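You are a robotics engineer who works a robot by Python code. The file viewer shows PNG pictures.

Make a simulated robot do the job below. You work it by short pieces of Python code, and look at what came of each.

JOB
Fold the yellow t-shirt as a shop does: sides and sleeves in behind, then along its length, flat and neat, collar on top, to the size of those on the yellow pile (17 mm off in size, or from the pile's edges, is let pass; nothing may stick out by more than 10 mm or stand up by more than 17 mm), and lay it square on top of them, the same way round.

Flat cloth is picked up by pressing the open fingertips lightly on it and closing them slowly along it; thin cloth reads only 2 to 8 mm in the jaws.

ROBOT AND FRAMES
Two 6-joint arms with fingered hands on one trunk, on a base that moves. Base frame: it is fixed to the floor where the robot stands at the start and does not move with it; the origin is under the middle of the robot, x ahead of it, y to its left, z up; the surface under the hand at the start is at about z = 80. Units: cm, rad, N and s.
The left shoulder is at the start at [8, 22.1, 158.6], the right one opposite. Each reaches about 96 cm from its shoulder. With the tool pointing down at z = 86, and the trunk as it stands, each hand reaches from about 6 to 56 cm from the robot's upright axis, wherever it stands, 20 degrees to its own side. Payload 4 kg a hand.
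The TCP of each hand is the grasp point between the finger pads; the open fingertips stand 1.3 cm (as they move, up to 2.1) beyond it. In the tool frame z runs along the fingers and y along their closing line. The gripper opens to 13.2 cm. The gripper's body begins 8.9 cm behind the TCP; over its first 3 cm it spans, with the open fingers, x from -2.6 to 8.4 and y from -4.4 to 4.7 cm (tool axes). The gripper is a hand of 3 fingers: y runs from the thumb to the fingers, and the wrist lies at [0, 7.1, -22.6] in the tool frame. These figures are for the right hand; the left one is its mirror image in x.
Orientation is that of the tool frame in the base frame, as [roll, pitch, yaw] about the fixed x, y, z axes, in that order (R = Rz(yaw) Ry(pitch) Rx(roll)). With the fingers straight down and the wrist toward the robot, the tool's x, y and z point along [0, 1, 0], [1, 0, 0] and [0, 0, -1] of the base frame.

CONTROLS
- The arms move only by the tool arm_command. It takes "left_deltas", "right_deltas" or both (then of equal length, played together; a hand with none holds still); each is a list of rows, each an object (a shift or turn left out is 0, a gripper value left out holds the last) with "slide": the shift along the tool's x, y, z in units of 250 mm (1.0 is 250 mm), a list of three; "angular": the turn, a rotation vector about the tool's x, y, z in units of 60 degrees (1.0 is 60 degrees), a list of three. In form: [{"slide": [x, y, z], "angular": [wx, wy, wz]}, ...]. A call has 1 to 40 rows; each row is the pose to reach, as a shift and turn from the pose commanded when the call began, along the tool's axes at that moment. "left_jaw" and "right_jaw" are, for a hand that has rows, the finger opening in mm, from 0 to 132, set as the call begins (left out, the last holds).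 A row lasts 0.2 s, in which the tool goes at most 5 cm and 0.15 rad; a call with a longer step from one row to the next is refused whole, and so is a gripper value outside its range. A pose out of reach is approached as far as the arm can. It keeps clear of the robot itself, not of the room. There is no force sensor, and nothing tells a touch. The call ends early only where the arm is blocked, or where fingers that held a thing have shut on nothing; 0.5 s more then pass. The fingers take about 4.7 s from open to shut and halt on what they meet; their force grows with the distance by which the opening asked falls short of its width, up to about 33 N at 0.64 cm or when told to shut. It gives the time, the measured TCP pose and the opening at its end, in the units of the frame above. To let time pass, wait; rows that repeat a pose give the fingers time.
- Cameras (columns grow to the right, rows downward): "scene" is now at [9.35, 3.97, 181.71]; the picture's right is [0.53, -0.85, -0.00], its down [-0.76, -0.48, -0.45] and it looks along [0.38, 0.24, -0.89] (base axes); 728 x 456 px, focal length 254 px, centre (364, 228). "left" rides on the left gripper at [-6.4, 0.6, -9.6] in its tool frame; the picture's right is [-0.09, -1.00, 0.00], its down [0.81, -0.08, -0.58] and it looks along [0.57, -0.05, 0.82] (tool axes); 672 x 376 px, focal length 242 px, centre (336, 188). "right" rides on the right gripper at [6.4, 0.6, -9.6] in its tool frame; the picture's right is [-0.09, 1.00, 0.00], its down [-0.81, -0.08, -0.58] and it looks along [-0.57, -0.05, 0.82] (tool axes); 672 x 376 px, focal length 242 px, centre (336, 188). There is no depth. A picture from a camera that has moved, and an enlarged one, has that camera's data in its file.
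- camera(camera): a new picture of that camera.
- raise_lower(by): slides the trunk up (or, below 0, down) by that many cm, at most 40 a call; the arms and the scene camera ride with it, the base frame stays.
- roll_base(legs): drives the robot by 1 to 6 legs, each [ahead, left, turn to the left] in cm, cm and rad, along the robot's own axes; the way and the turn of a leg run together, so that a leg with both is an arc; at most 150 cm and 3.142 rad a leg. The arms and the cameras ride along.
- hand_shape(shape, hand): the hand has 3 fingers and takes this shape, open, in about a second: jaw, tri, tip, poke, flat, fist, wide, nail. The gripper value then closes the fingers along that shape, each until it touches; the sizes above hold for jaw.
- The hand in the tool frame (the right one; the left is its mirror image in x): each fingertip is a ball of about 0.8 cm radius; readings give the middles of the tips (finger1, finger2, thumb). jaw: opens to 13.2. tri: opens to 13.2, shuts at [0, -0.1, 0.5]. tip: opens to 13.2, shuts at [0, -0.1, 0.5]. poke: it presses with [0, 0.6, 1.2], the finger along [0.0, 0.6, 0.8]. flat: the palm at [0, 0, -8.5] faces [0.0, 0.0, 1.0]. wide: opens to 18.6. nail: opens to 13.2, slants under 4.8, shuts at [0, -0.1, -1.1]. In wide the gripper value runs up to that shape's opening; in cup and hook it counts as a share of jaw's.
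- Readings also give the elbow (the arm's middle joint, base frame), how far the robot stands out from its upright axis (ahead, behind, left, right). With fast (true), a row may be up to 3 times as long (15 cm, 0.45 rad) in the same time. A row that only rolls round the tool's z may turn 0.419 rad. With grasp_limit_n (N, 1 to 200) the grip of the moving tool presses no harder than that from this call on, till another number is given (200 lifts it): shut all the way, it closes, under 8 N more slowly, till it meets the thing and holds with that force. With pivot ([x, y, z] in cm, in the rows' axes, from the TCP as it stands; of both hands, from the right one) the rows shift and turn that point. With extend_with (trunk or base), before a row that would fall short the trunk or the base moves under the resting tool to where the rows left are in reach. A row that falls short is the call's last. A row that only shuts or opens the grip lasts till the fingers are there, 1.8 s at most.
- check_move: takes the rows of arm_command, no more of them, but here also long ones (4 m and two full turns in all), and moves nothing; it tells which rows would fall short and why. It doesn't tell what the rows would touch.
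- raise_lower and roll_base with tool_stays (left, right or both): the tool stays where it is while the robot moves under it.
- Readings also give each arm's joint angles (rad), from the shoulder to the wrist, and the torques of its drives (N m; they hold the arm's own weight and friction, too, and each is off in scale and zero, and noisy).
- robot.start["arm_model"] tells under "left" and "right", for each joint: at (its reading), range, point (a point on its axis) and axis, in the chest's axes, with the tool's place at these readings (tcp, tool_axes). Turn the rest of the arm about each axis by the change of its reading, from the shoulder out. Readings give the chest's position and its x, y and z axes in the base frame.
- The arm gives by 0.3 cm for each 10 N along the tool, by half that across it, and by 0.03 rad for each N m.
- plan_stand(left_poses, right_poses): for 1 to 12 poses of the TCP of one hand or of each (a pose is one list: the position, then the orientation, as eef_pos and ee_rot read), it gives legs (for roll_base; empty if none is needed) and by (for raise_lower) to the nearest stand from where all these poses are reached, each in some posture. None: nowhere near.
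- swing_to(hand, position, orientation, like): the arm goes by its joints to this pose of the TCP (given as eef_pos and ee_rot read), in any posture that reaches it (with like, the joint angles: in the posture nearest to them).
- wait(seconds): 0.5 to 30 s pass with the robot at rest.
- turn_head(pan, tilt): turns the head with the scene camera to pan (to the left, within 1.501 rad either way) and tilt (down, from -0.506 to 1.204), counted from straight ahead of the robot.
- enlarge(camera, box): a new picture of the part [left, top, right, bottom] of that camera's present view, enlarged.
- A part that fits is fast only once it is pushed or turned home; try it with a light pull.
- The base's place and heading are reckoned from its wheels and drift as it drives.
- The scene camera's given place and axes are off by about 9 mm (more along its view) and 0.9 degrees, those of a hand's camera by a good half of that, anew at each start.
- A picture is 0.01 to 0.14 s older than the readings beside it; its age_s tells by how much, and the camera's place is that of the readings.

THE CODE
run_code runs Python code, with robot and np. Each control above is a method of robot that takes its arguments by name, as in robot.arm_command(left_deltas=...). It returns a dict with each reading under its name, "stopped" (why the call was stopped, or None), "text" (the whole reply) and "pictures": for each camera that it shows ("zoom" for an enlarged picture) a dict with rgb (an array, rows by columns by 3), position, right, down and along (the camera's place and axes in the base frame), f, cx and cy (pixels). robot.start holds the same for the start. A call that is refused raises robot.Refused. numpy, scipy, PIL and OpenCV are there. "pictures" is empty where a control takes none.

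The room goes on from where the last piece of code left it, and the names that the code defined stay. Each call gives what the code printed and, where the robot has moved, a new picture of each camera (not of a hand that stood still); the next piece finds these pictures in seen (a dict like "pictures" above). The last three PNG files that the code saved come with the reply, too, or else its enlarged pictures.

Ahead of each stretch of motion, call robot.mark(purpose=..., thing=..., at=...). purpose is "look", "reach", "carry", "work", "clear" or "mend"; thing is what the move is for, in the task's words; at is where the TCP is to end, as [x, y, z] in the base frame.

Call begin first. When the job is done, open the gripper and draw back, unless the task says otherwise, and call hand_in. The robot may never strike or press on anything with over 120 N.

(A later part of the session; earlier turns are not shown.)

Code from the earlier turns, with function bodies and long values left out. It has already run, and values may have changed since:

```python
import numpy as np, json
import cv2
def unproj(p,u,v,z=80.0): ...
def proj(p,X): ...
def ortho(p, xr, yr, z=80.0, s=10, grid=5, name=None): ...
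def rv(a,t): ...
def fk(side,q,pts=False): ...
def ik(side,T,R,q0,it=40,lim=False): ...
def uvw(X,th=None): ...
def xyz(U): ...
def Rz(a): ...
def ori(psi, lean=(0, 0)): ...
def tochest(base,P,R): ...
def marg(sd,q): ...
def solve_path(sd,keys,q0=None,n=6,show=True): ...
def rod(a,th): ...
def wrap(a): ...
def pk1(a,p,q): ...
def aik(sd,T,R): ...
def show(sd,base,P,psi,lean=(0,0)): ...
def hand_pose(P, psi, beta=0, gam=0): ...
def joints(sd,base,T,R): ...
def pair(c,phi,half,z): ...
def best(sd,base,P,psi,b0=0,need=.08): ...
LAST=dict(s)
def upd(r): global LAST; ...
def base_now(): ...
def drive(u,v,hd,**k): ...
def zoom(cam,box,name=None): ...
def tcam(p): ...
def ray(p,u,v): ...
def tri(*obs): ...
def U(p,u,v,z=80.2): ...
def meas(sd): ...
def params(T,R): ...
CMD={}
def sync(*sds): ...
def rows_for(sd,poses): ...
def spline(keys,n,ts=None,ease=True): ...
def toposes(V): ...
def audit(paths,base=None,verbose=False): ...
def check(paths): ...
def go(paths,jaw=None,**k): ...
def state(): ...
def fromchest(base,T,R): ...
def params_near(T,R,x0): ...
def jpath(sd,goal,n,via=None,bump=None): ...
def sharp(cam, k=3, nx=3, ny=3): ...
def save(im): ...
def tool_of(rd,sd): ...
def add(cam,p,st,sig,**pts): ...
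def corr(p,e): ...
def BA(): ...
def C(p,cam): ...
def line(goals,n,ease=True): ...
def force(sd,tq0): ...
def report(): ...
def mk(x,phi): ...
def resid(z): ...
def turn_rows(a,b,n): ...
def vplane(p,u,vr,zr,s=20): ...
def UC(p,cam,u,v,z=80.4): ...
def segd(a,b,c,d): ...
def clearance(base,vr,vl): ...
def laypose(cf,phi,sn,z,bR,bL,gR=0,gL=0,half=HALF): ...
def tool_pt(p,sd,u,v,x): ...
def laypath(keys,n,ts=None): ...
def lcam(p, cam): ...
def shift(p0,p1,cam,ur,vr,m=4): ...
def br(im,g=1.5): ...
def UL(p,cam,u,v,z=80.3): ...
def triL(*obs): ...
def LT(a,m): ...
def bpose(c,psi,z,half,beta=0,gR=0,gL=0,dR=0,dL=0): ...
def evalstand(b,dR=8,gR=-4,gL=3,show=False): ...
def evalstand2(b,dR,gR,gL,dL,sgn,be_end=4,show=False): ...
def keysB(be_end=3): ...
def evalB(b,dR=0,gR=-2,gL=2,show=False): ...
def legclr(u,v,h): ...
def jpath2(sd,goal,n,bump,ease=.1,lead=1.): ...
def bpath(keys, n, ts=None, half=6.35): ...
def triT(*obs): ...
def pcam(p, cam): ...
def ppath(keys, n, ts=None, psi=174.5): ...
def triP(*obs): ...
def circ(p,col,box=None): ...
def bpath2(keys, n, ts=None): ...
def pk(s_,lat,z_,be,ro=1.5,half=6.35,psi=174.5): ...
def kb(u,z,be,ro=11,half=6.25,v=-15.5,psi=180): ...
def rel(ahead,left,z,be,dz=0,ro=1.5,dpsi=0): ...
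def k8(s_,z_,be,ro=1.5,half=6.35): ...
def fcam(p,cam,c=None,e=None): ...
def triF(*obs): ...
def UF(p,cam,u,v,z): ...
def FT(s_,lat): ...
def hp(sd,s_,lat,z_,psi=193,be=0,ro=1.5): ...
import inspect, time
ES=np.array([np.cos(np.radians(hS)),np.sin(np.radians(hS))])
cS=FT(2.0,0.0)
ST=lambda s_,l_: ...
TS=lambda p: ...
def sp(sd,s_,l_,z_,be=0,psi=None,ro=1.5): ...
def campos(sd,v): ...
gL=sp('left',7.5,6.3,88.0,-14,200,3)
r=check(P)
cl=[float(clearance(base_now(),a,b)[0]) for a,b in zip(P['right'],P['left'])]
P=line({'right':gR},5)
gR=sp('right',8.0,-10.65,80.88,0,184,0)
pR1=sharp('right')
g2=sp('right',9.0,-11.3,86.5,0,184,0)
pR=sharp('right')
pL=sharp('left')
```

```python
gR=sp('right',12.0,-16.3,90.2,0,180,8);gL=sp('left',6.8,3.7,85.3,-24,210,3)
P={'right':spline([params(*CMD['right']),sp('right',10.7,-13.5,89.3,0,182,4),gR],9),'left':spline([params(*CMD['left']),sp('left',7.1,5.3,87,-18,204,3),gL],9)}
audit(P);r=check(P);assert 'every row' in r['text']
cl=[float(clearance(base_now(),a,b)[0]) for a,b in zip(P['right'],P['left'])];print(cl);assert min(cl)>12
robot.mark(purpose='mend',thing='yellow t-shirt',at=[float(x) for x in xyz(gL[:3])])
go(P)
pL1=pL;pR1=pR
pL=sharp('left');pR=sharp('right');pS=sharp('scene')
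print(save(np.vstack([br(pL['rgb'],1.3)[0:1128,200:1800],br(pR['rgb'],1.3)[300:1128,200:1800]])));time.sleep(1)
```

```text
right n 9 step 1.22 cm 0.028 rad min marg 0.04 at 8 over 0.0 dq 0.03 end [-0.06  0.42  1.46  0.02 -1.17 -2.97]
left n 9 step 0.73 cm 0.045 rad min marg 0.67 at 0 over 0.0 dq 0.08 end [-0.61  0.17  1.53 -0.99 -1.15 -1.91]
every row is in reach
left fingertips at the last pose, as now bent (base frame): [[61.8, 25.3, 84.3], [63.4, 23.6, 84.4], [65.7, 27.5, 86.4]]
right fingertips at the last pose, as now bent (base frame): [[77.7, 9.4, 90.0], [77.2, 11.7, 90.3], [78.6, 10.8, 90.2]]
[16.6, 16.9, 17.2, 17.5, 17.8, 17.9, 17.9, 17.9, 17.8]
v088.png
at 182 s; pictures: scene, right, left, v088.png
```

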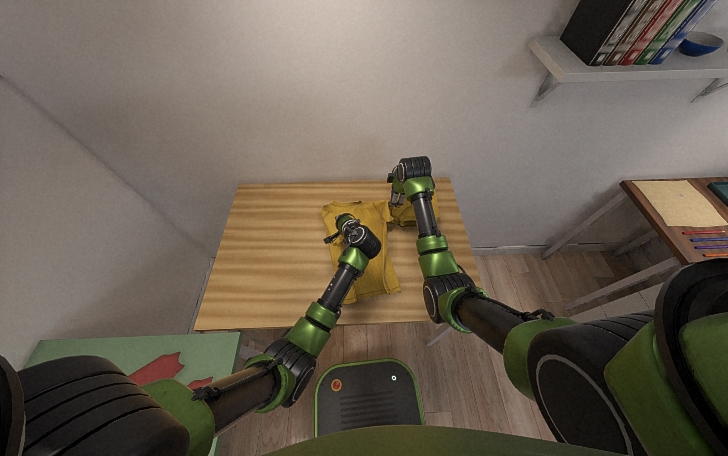

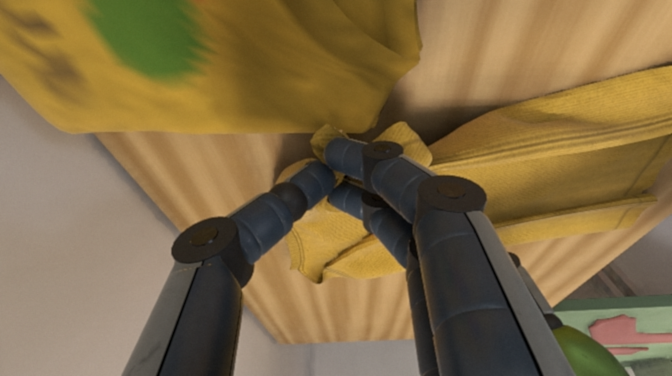

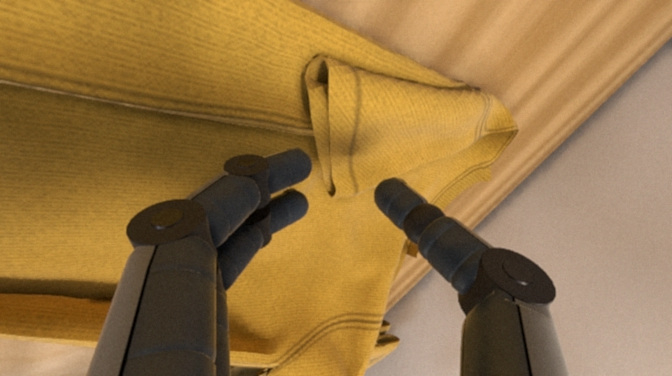

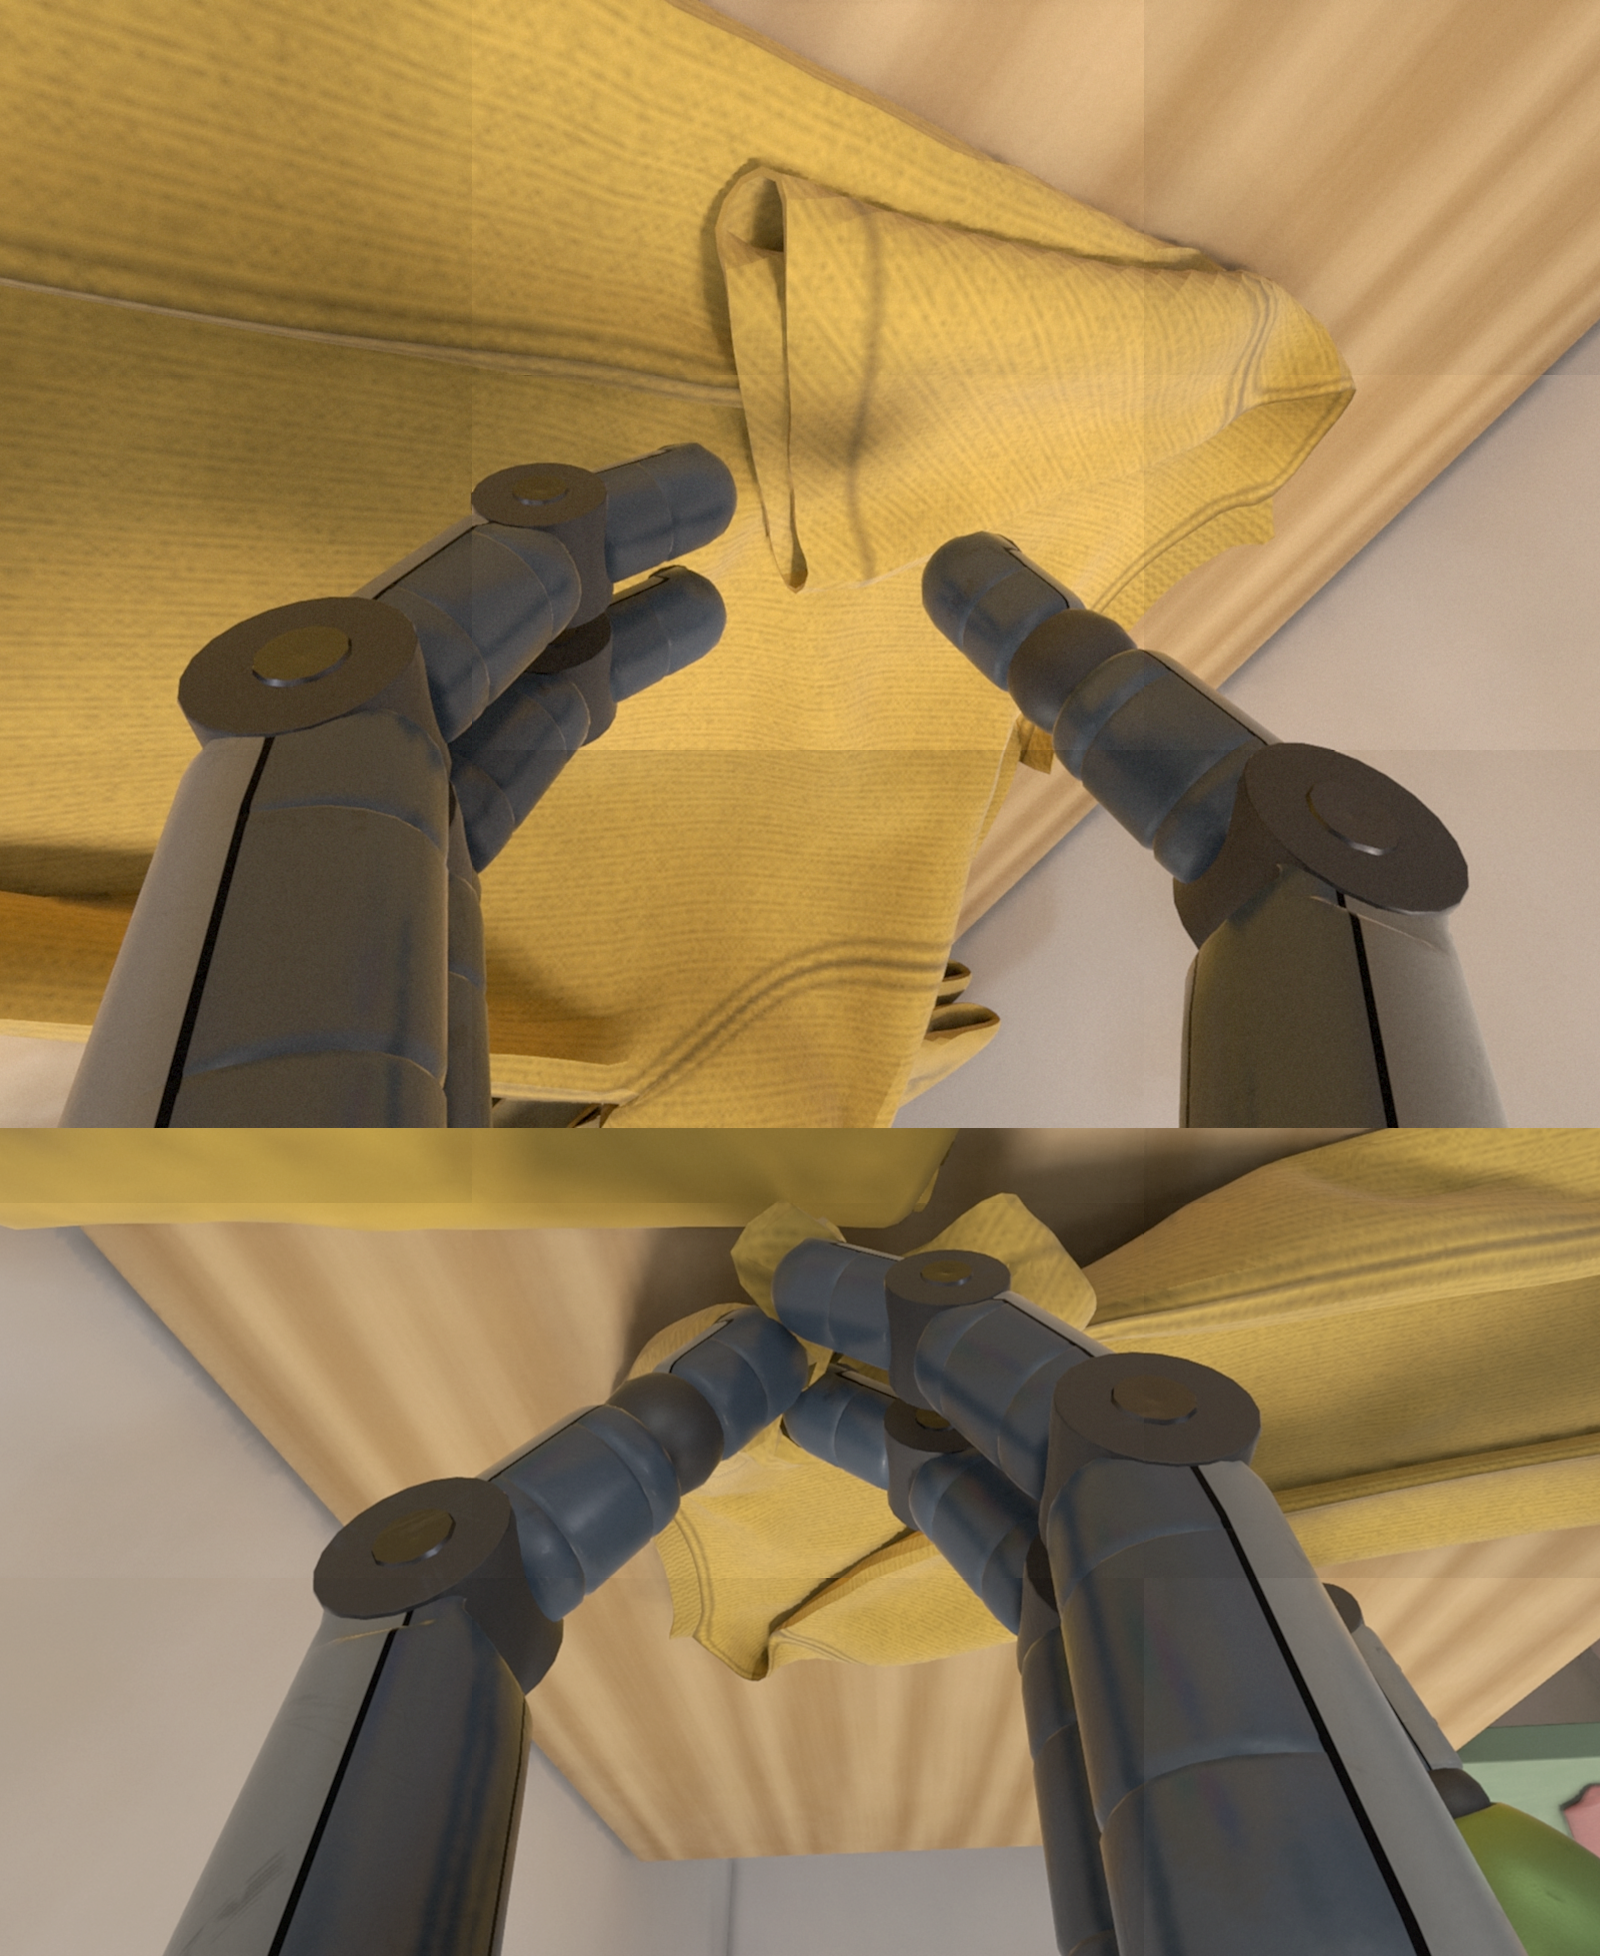

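```python
def crop(p,x0,y0,x1,y1,k=2,g=1.2,step=50):
    im=cv2.resize(br(p['rgb'],g)[y0:y1,x0:x1],None,fx=k,fy=k,interpolation=cv2.INTER_CUBIC)
    for x in range((x0//step+1)*step,x1,step): cv2.line(im,(int((x-x0)*k),0),(int((x-x0)*k),8),(0,255,255),1);cv2.putText(im,str(x),(int((x-x0)*k)-14,22),0,.4,(0,255,255),1)
    for y in range((y0//step+1)*step,y1,step): cv2.line(im,(0,int((y-y0)*k)),(8,int((y-y0)*k)),(0,255,255),1);cv2.putText(im,str(y),(10,int((y-y0)*k)+4),0,.4,(0,255,255),1)
    return im
print(save(np.hstack([crop(pL1,800,200,1150,700),crop(pL,850,120,1200,620),crop(pR1,850,760,1300,1128,k=1.5)[:1000] if False else np.zeros((1000,2,3),np.uint8)])))
print(save(crop(pR1,850,760,1400,1128,k=2.5)));time.sleep(1)
```

```text
v089.png
v090.png
at 182 s; pictures: v089.png, v090.png
```

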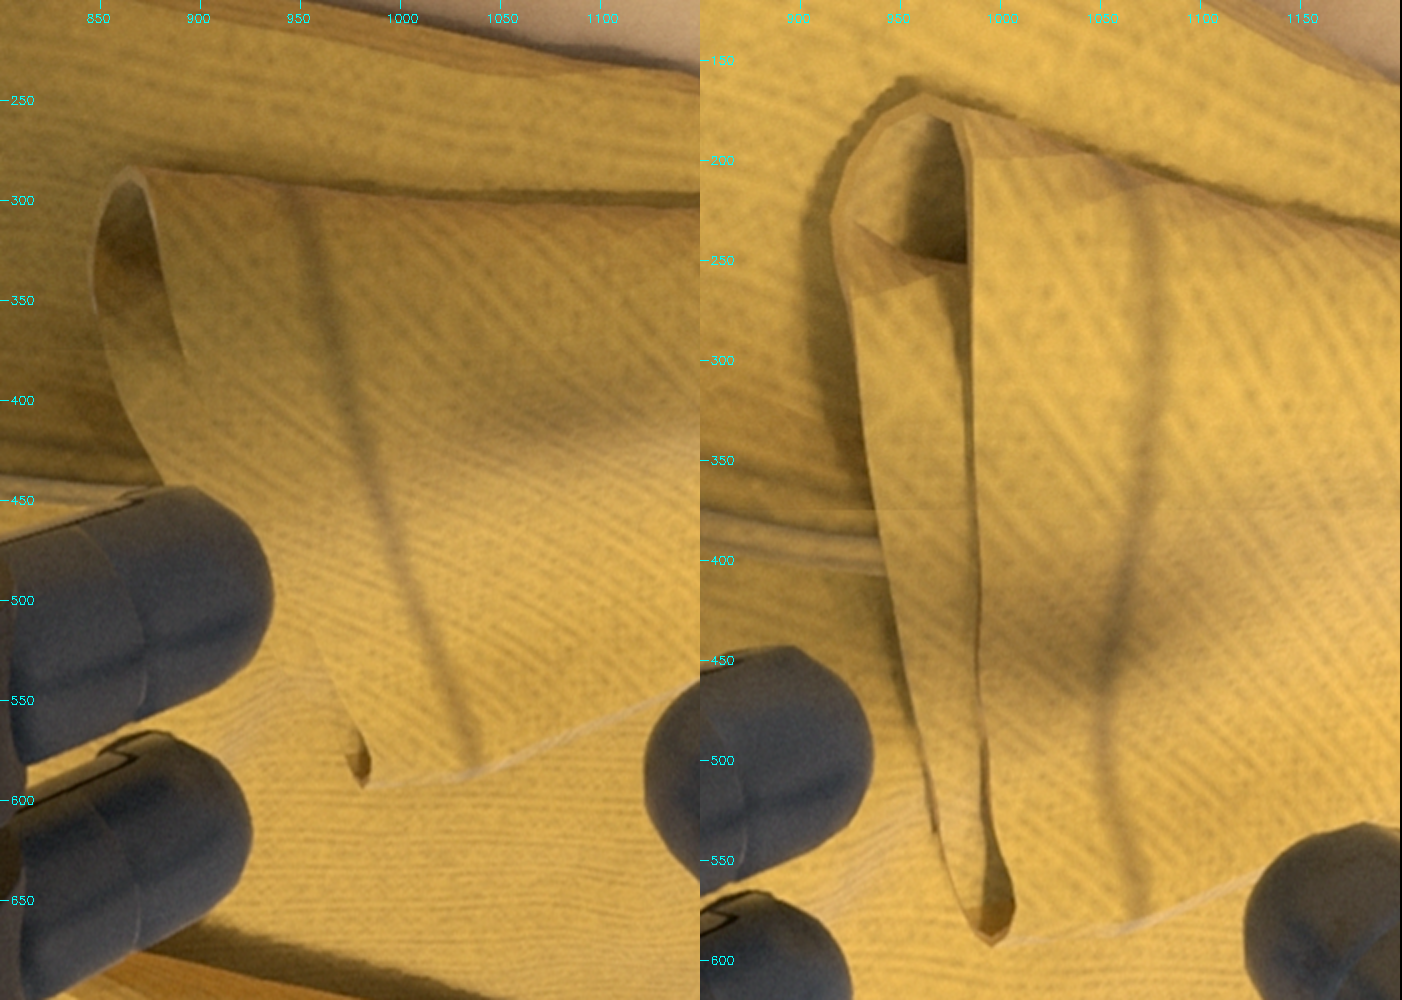

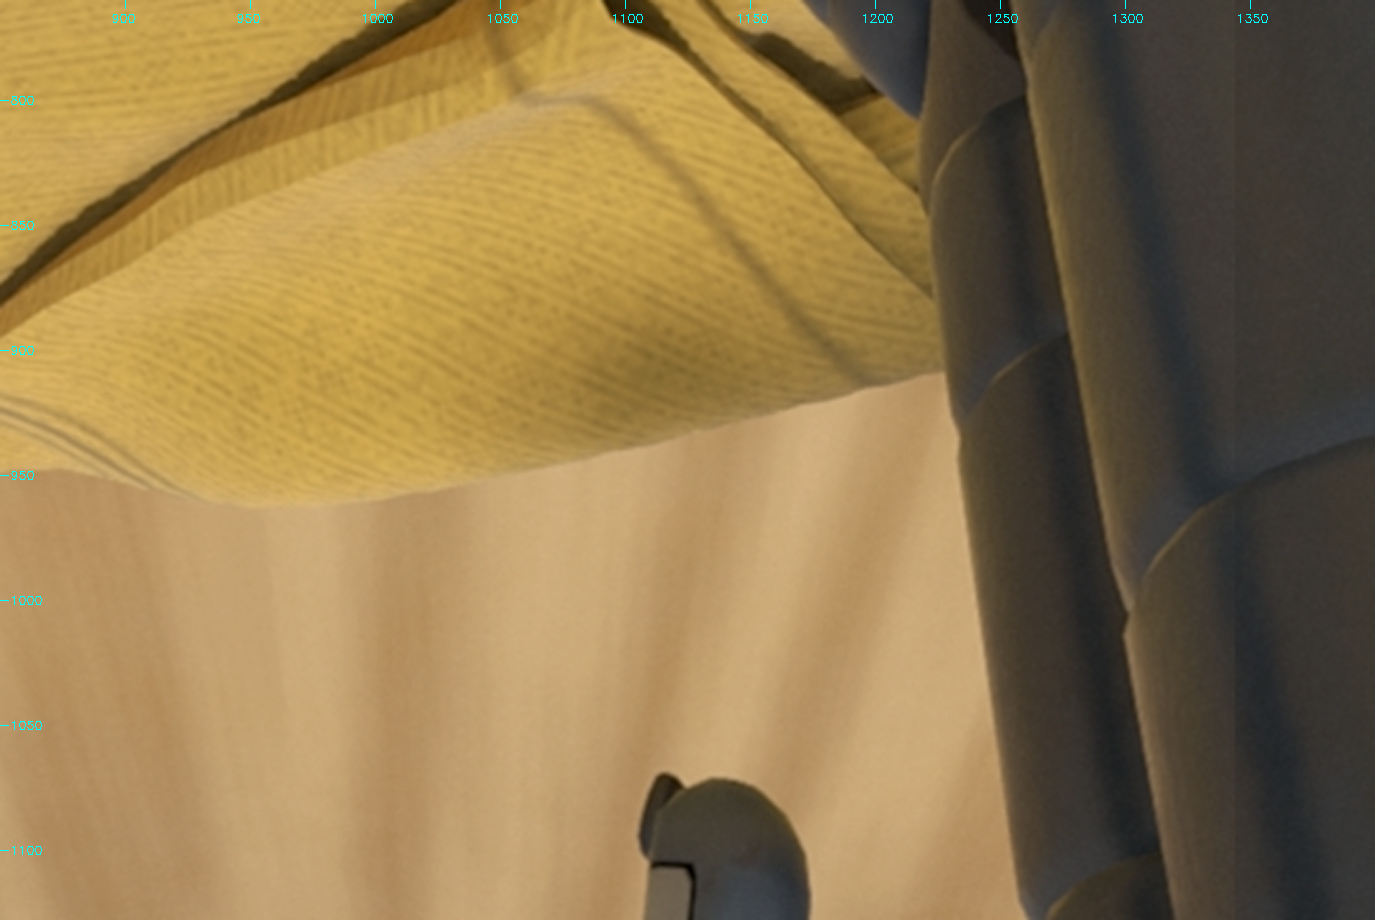

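```python
scam=lambda p,c: fcam(p,c,cS,ES)
def triS(*obs):
    A=np.zeros((3,3));b=np.zeros(3);rs=[ray(scam(p,c),u,v) for p,c,u,v in obs]
    for o,d in rs:
        M=np.eye(3)-np.outer(d,d);A+=M;b+=M@o
    X=np.linalg.solve(A,b)
    return X,round(float(max(np.linalg.norm(np.cross(X-o,d)) for o,d in rs)),2)
def curve3(pa,ca,A,pb,cb,B,zr=(79.5,86)):
    # for each point of polyline A find the height at which it lands on polyline B
    B=np.array(B,float);Bd=np.vstack([np.linspace(B[i],B[i+1],40) for i in range(len(B)-1)])
    for a in A:
        zs=np.arange(*zr,.03);X=np.array([unproj(scam(pa,ca),*a,z) for z in zs]);uv,_=proj(scam(pb,cb),X)
        d=np.min(np.linalg.norm(uv[:,None]-Bd[None],axis=2),axis=1);i=d.argmin();print(a,X[i],round(float(d[i]),1))
print(scam(pL1,'left')['position'],scam(pL,'left')['position'])
print('stitch');curve3(pL,'left',[(1076,250),(1074,350),(1061,420),(1052,480),(1060,540),(1067,578)],pL1,'left',[(944,292),(960,330),(974,380),(986,440),(1005,500),(1022,545),(1038,585)])
print('lower rim');curve3(pL,'left',[(917,230),(928,290),(936,360),(948,440),(962,520),(982,578)],pL1,'left',[(866,284),(850,305),(846,330),(852,375),(865,415),(882,443),(930,500),(958,550),(982,595)])
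print(triS((pL,'left',995,593),(pL1,'left',982,595)),triS((pL,'left',962,168),(pL1,'left',866,284)))
print('seam');curve3(pL,'left',[(860,393),(900,400),(935,406)],pL1,'left',[(760,443),(800,446),(860,451),(900,455)])
```

```text
[ 3.58 13.52 96.85] [ 0.35  9.67 93.54]
stitch
(1076, 250) [ 7.19  8.48 82.74] 0.4
(1074, 350) [ 7.87  6.96 82.83] 0.7
(1061, 420) [ 8.56  5.49 82.38] 0.5
(1052, 480) [ 9.43  3.89 81.78] 0.5
(1060, 540) [10.22  2.49 81.96] 0.1
(1067, 578) [10.76  1.58 82.17] 0.5
lower rim
(917, 230) [ 5.07  7.79 81.36] 0.2
(928, 290) [ 5.18  7.13 82.26] 0.5
(936, 360) [ 5.67  6.06 82.32] 0.4
(948, 440) [ 6.95  4.2  81.33] 0.2
(962, 520) [ 8.53  1.82 80.4 ] 0.2
(982, 578) [ 9.48  0.41 80.76] 0.5
(array([ 9.57,  0.44, 81.39]), 0.0) (array([ 5.32,  8.9 , 81.82]), 0.02)
seam
(860, 393) [ 4.94  4.8  81.27] 0.3
(900, 400) [ 5.63  4.9  81.48] 0.2
(935, 406) [ 6.25  5.   81.69] 0.2
at 182 s; pictures: none, as the robot has not moved
```

```python
TQ0={sd:np.array(LAST[sd+'_joint torques']) for sd in ('left','right')}
k1=sp('left',7.3,2.9,83.3,-24,210,1);k2=sp('left',8.3,3.0,82.5,-24,210,0);k3=sp('left',11.0,3.8,82.5,-24,210,0)
P={'left':spline([params(*CMD['left']),k1,k2,k3],10,[0,.35,.55,1])};audit(P);r=check(P);assert 'every row' in r['text']
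robot.mark(purpose='mend',thing='yellow t-shirt',at=[float(x) for x in xyz(k3[:3])])
go(P);report()
pL=sharp('left');print(save(br(pL['rgb'],1.2)[0:1000,400:1700]));time.sleep(1)
```

```text
left n 10 step 1.05 cm 0.016 rad min marg 0.86 at 1 over 0.0 dq 0.06 end [-0.56  0.29  1.29 -1.04 -1.08 -1.85]
every row is in reach
left fingertips at the last pose, as now bent (base frame): [[65.5, 27.3, 81.6], [67.1, 25.6, 81.6], [69.4, 29.5, 83.6]]
right cmd z 90.20 z 90.12 F -0.1 gap 0.0 [[1.17, 0.58, 0.56], [-1.25, 0.38, 0.58], [-0.01, -0.71, 0.47]] [-0.18, 22.67, -0.23, 5.05, 0.12, 0.37, 0.09]
left cmd z 82.50 z 82.46 F -0.9 gap 3.12 [[-1.14, 2.28, 0.56], [1.11, 2.31, 0.49], [-0.04, -2.52, 0.43]] [1.05, 14.17, -0.41, 6.66, -1.06, 0.56, 0.48]
v091.png
at 185 s; pictures: scene, left, v091.png
```

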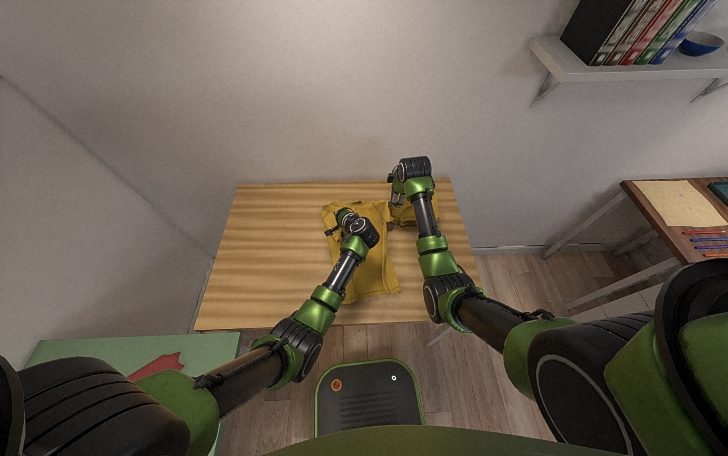

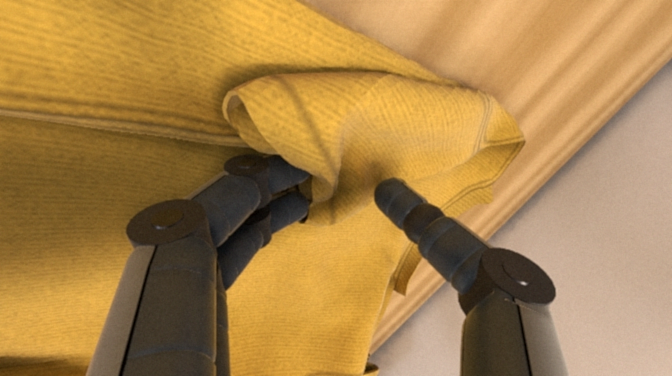

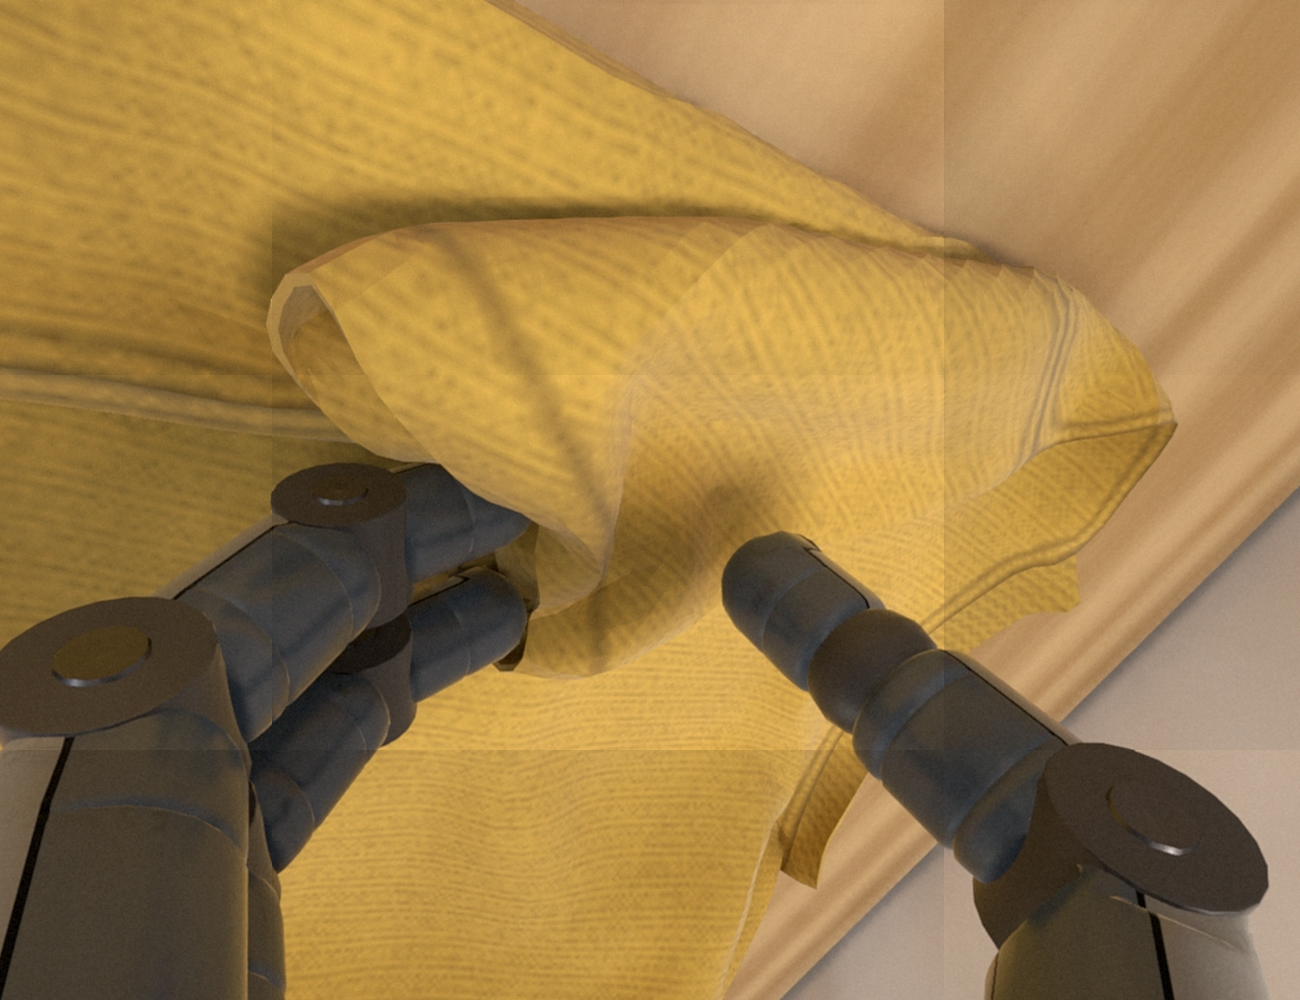

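```python
k4=sp('left',10.4,3.65,82.0,-24,210,0)
V=spline([k3,k4],6,ease=False);P={'left':np.vstack([V,np.tile(V[-1],(2,1))])}
go(P,jaw=0,grasp_limit_n=14);report();pL1=sharp('left')
k5=sp('left',10.2,2.2,84.6,-16,212,3)
robot.mark(purpose='mend',thing='yellow t-shirt',at=[float(x) for x in xyz(k5[:3])])
go(line({'left':k5},5),grasp_limit_n=20);report()
pL=sharp('left');print(save(np.vstack([br(pL1['rgb'],1.2)[100:900,400:1700],br(pL['rgb'],1.2)[0:900,400:1700]])));time.sleep(1)
```

```text
right cmd z 90.20 z 90.12 F 0.0 gap 0.0 [[1.17, 0.58, 0.56], [-1.25, 0.38, 0.58], [-0.01, -0.71, 0.47]] [-0.14, 22.45, -0.24, 5.04, 0.1, 0.37, 0.07]
left cmd z 82.00 z 81.99 F -0.5 gap 0.0 [[-1.2, 0.39, 0.75], [1.26, 0.28, 0.67], [0.04, -0.9, 0.49]] [0.6, 13.71, -0.33, 6.85, -0.96, 0.43, 0.45]
right cmd z 90.20 z 90.12 F -0.2 gap 0.0 [[1.17, 0.58, 0.56], [-1.25, 0.38, 0.58], [-0.01, -0.71, 0.47]] [-0.37, 22.33, 0.01, 5.26, 0.07, 0.35, 0.12]
left cmd z 84.60 z 84.59 F -0.2 gap 0.0 [[-1.2, 0.39, 0.75], [1.26, 0.28, 0.67], [0.04, -0.9, 0.49]] [0.82, 14.86, -0.24, 6.94, -0.71, 0.5, 0.44]
v092.png
at 197 s; pictures: scene, left, v092.png
```

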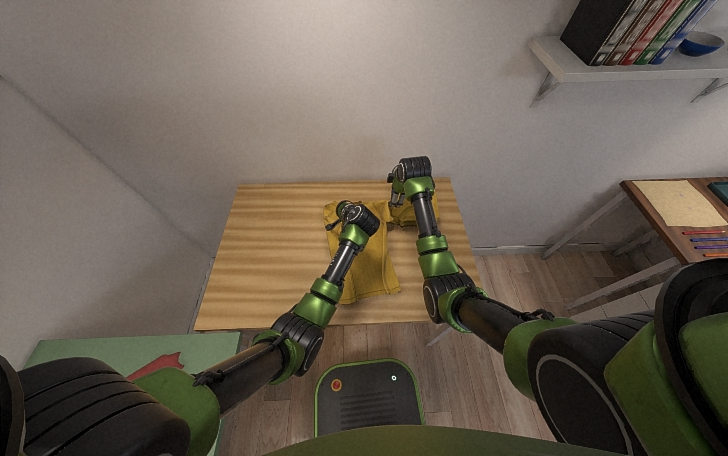

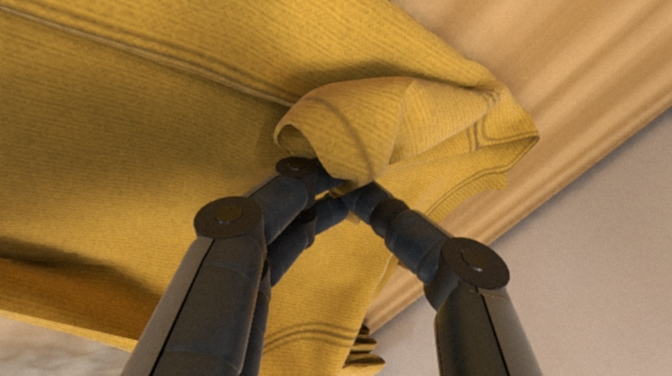

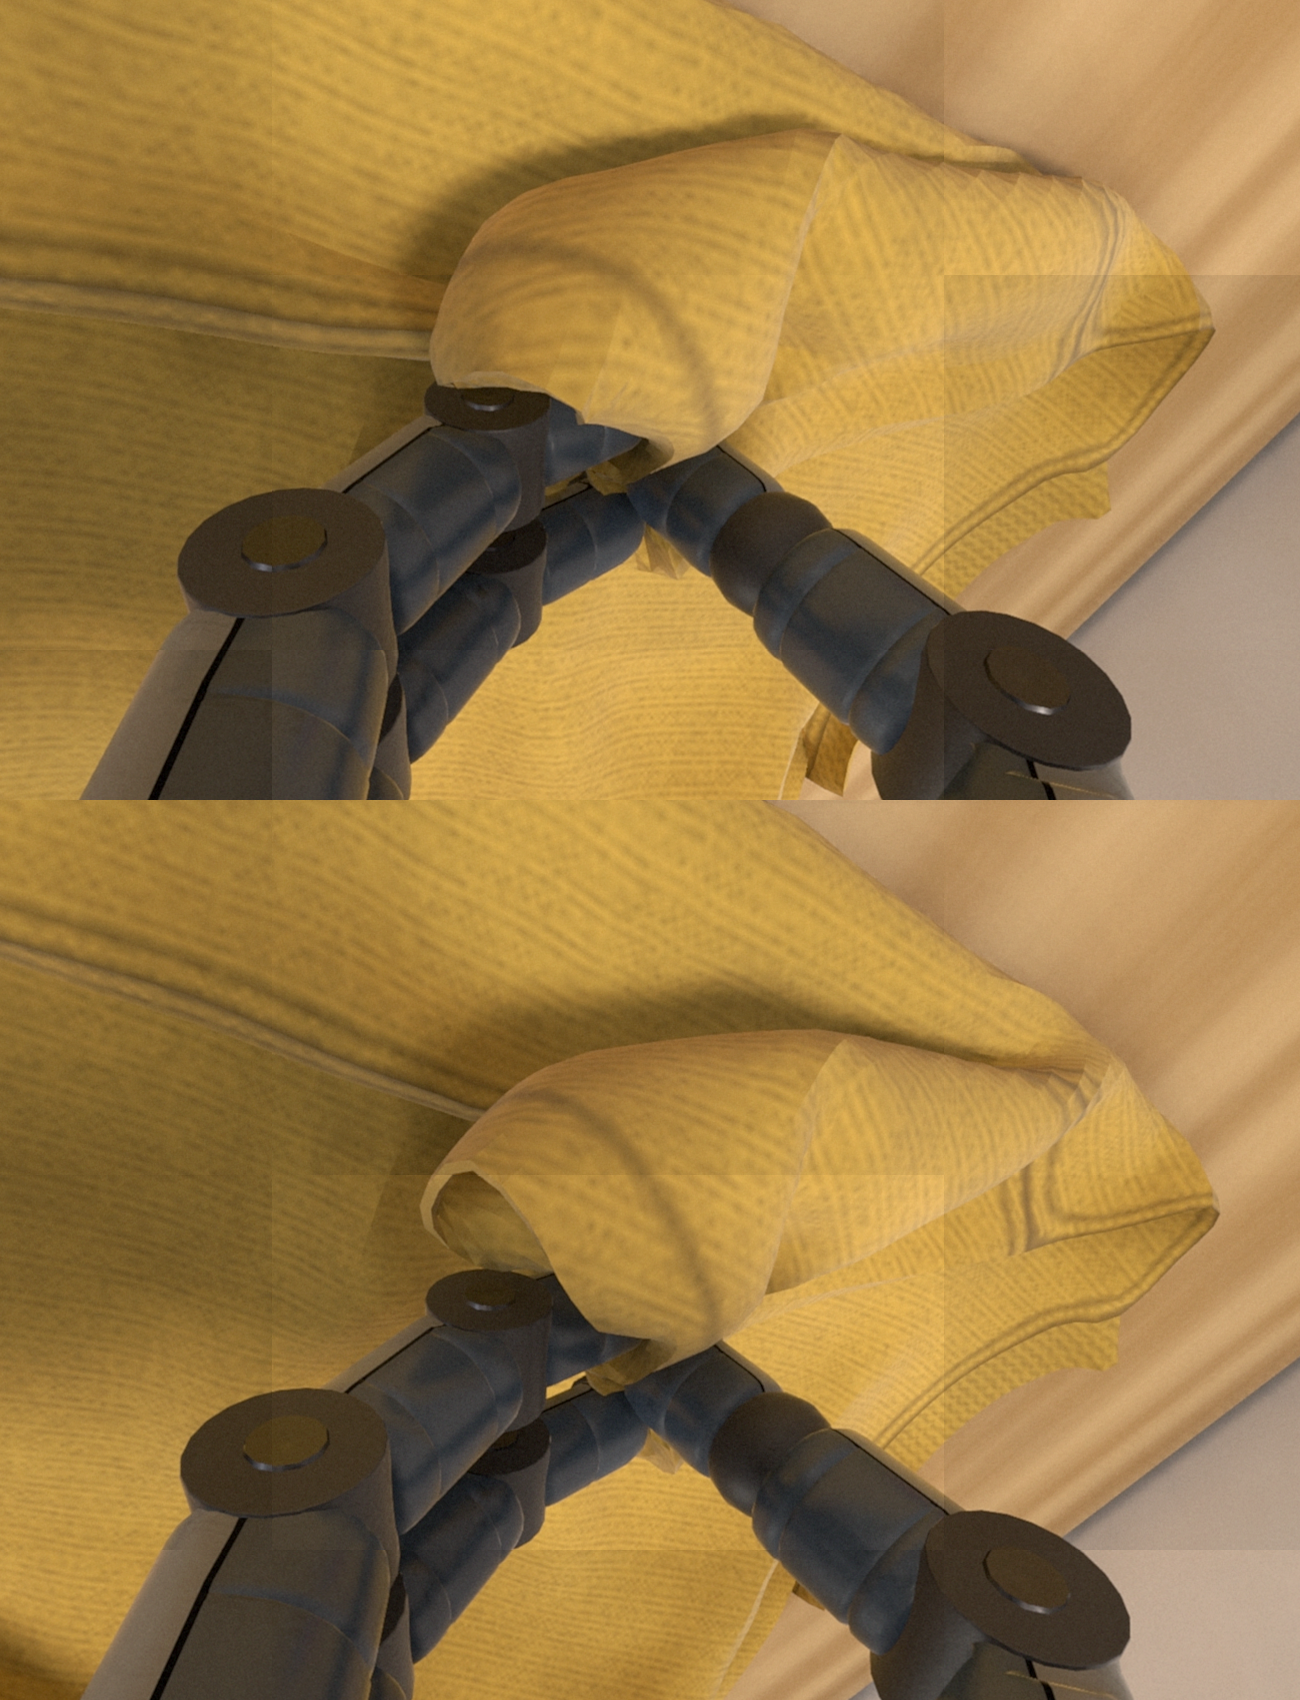

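```python
b=base_now();vr=params(*CMD['right'])
for psi in (212,222,232):
  for be in (-16,-6,4):
    for ro in (0,10,20):
        v=sp('left',12.8,-4.5,82.3,be,psi,ro);print(psi,be,ro,clearance(b,vr,v))
```

```text
212 -16 0 (np.float64(12.7), [0.04, 0.0, 0.85, 0.0])
212 -16 10 (np.float64(15.5), [0.04, 0.0, 1.0, 0.0])
212 -16 20 (np.float64(18.5), [0.04, 0.0, 1.15, 0.0])
212 -6 0 (np.float64(11.4), [0.04, 0.0, 0.81, 0.0])
212 -6 10 (np.float64(15.4), [0.04, 0.0, 0.96, 0.0])
212 -6 20 (np.float64(18.3), [0.04, 0.0, 1.09, 0.0])
212 4 0 (np.float64(11.6), [0.04, 0.0, 0.69, 0.0])
212 4 10 (np.float64(15.6), [0.04, 0.0, 0.92, 0.0])
212 4 20 (np.float64(18.6), [0.04, 0.0, 1.02, 0.0])
222 -16 0 (np.float64(10.8), [0.04, 0.0, 0.68, 0.0])
222 -16 10 (np.float64(13.7), [0.04, 0.0, 0.86, 0.0])
222 -16 20 (np.float64(16.7), [0.04, 0.0, 0.99, 0.0])
222 -6 0 (np.float64(9.8), [0.04, 0.0, 0.68, 0.0])
222 -6 10 (np.float64(13.8), [0.04, 0.0, 0.85, 0.0])
222 -6 20 (np.float64(17.5), [0.04, 0.0, 0.97, 0.0])
222 4 0 (np.float64(10.7), [0.04, 0.0, 0.61, 0.0])
222 4 10 (np.float64(14.4), [0.04, 0.0, 0.84, 0.0])
222 4 20 (np.float64(18.0), [0.04, 0.0, 0.94, 0.0])
232 -16 0 (np.float64(8.8), [0.04, 0.0, 0.37, 0.0])
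232 -16 10 (np.float64(12.4), [0.04, 0.0, 0.73, 0.0])
232 -16 20 (np.float64(14.7), [0.04, 0.0, 0.84, 0.0])
232 -6 0 (np.float64(8.3), [0.04, 0.0, 0.49, 0.0])
232 -6 10 (np.float64(12.1), [0.04, 0.0, 0.74, 0.0])
232 -6 20 (np.float64(15.8), [0.04, 0.0, 0.84, 0.0])
232 4 0 (np.float64(9.9), [0.04, 0.0, 0.48, 0.0])
232 4 10 (np.float64(13.3), [0.04, 0.0, 0.75, 0.0])
232 4 20 (np.float64(16.9), [0.04, 0.0, 0.84, 0.0])
at 197 s; pictures: none, as the robot has not moved
```

```python
k6=sp('left',11.3,-1.2,85.0,-12,219,7);k7=sp('left',12.7,-4.0,83.2,-8,226,10)
P={'left':spline([params(*CMD['left']),k6,k7],10)};audit(P);r=check(P);assert 'every row' in r['text']
print([float(clearance(b,vr,v)[0]) for v in P['left']])
robot.mark(purpose='mend',thing='yellow t-shirt',at=[float(x) for x in xyz(k7[:3])])
go(P);report()
pL=sharp('left');pR=sharp('right');pS=sharp('scene')
print(save(np.vstack([br(pL['rgb'],1.2)[0:1128,200:1800],br(pR['rgb'],1.2)[300:1128,416:2016]])))
print(save(np.hstack([ortho(scam(pS,'scene'),(-20,28),(-16,16),z=81,s=20,grid=2),ortho(scam(pL,'left'),(-20,28),(-16,16),z=81,s=20,grid=2)])));time.sleep(1)
```

```text
left n 10 step 1.06 cm 0.045 rad min marg 0.77 at 5 over 0.0 dq 0.06 end [-0.56  0.54  1.01 -0.8  -1.22 -1.65]
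every row is in reach
left fingertips at the last pose, as now bent (base frame): [[71.8, 22.1, 82.8], [73.9, 21.0, 83.3], [73.4, 22.6, 83.3]]
[17.0, 16.6, 16.1, 15.4, 14.6, 14.1, 13.8, 13.6, 13.6, 13.4]
right cmd z 90.20 z 90.12 F 0.0 gap 0.0 [[1.17, 0.58, 0.56], [-1.25, 0.38, 0.58], [-0.01, -0.71, 0.47]] [-0.05, 22.61, -0.07, 5.02, 0.11, 0.34, 0.08]
left cmd z 83.20 z 83.20 F -1.8 gap 0.0 [[-1.18, 0.4, 0.63], [1.29, 0.16, 0.62], [0.04, -0.9, 0.49]] [-0.08, 18.2, -0.13, 6.58, -0.85, 0.43, 0.52]
v093.png
v094.png
at 230 s; pictures: scene, left, v093.png, v094.png
```

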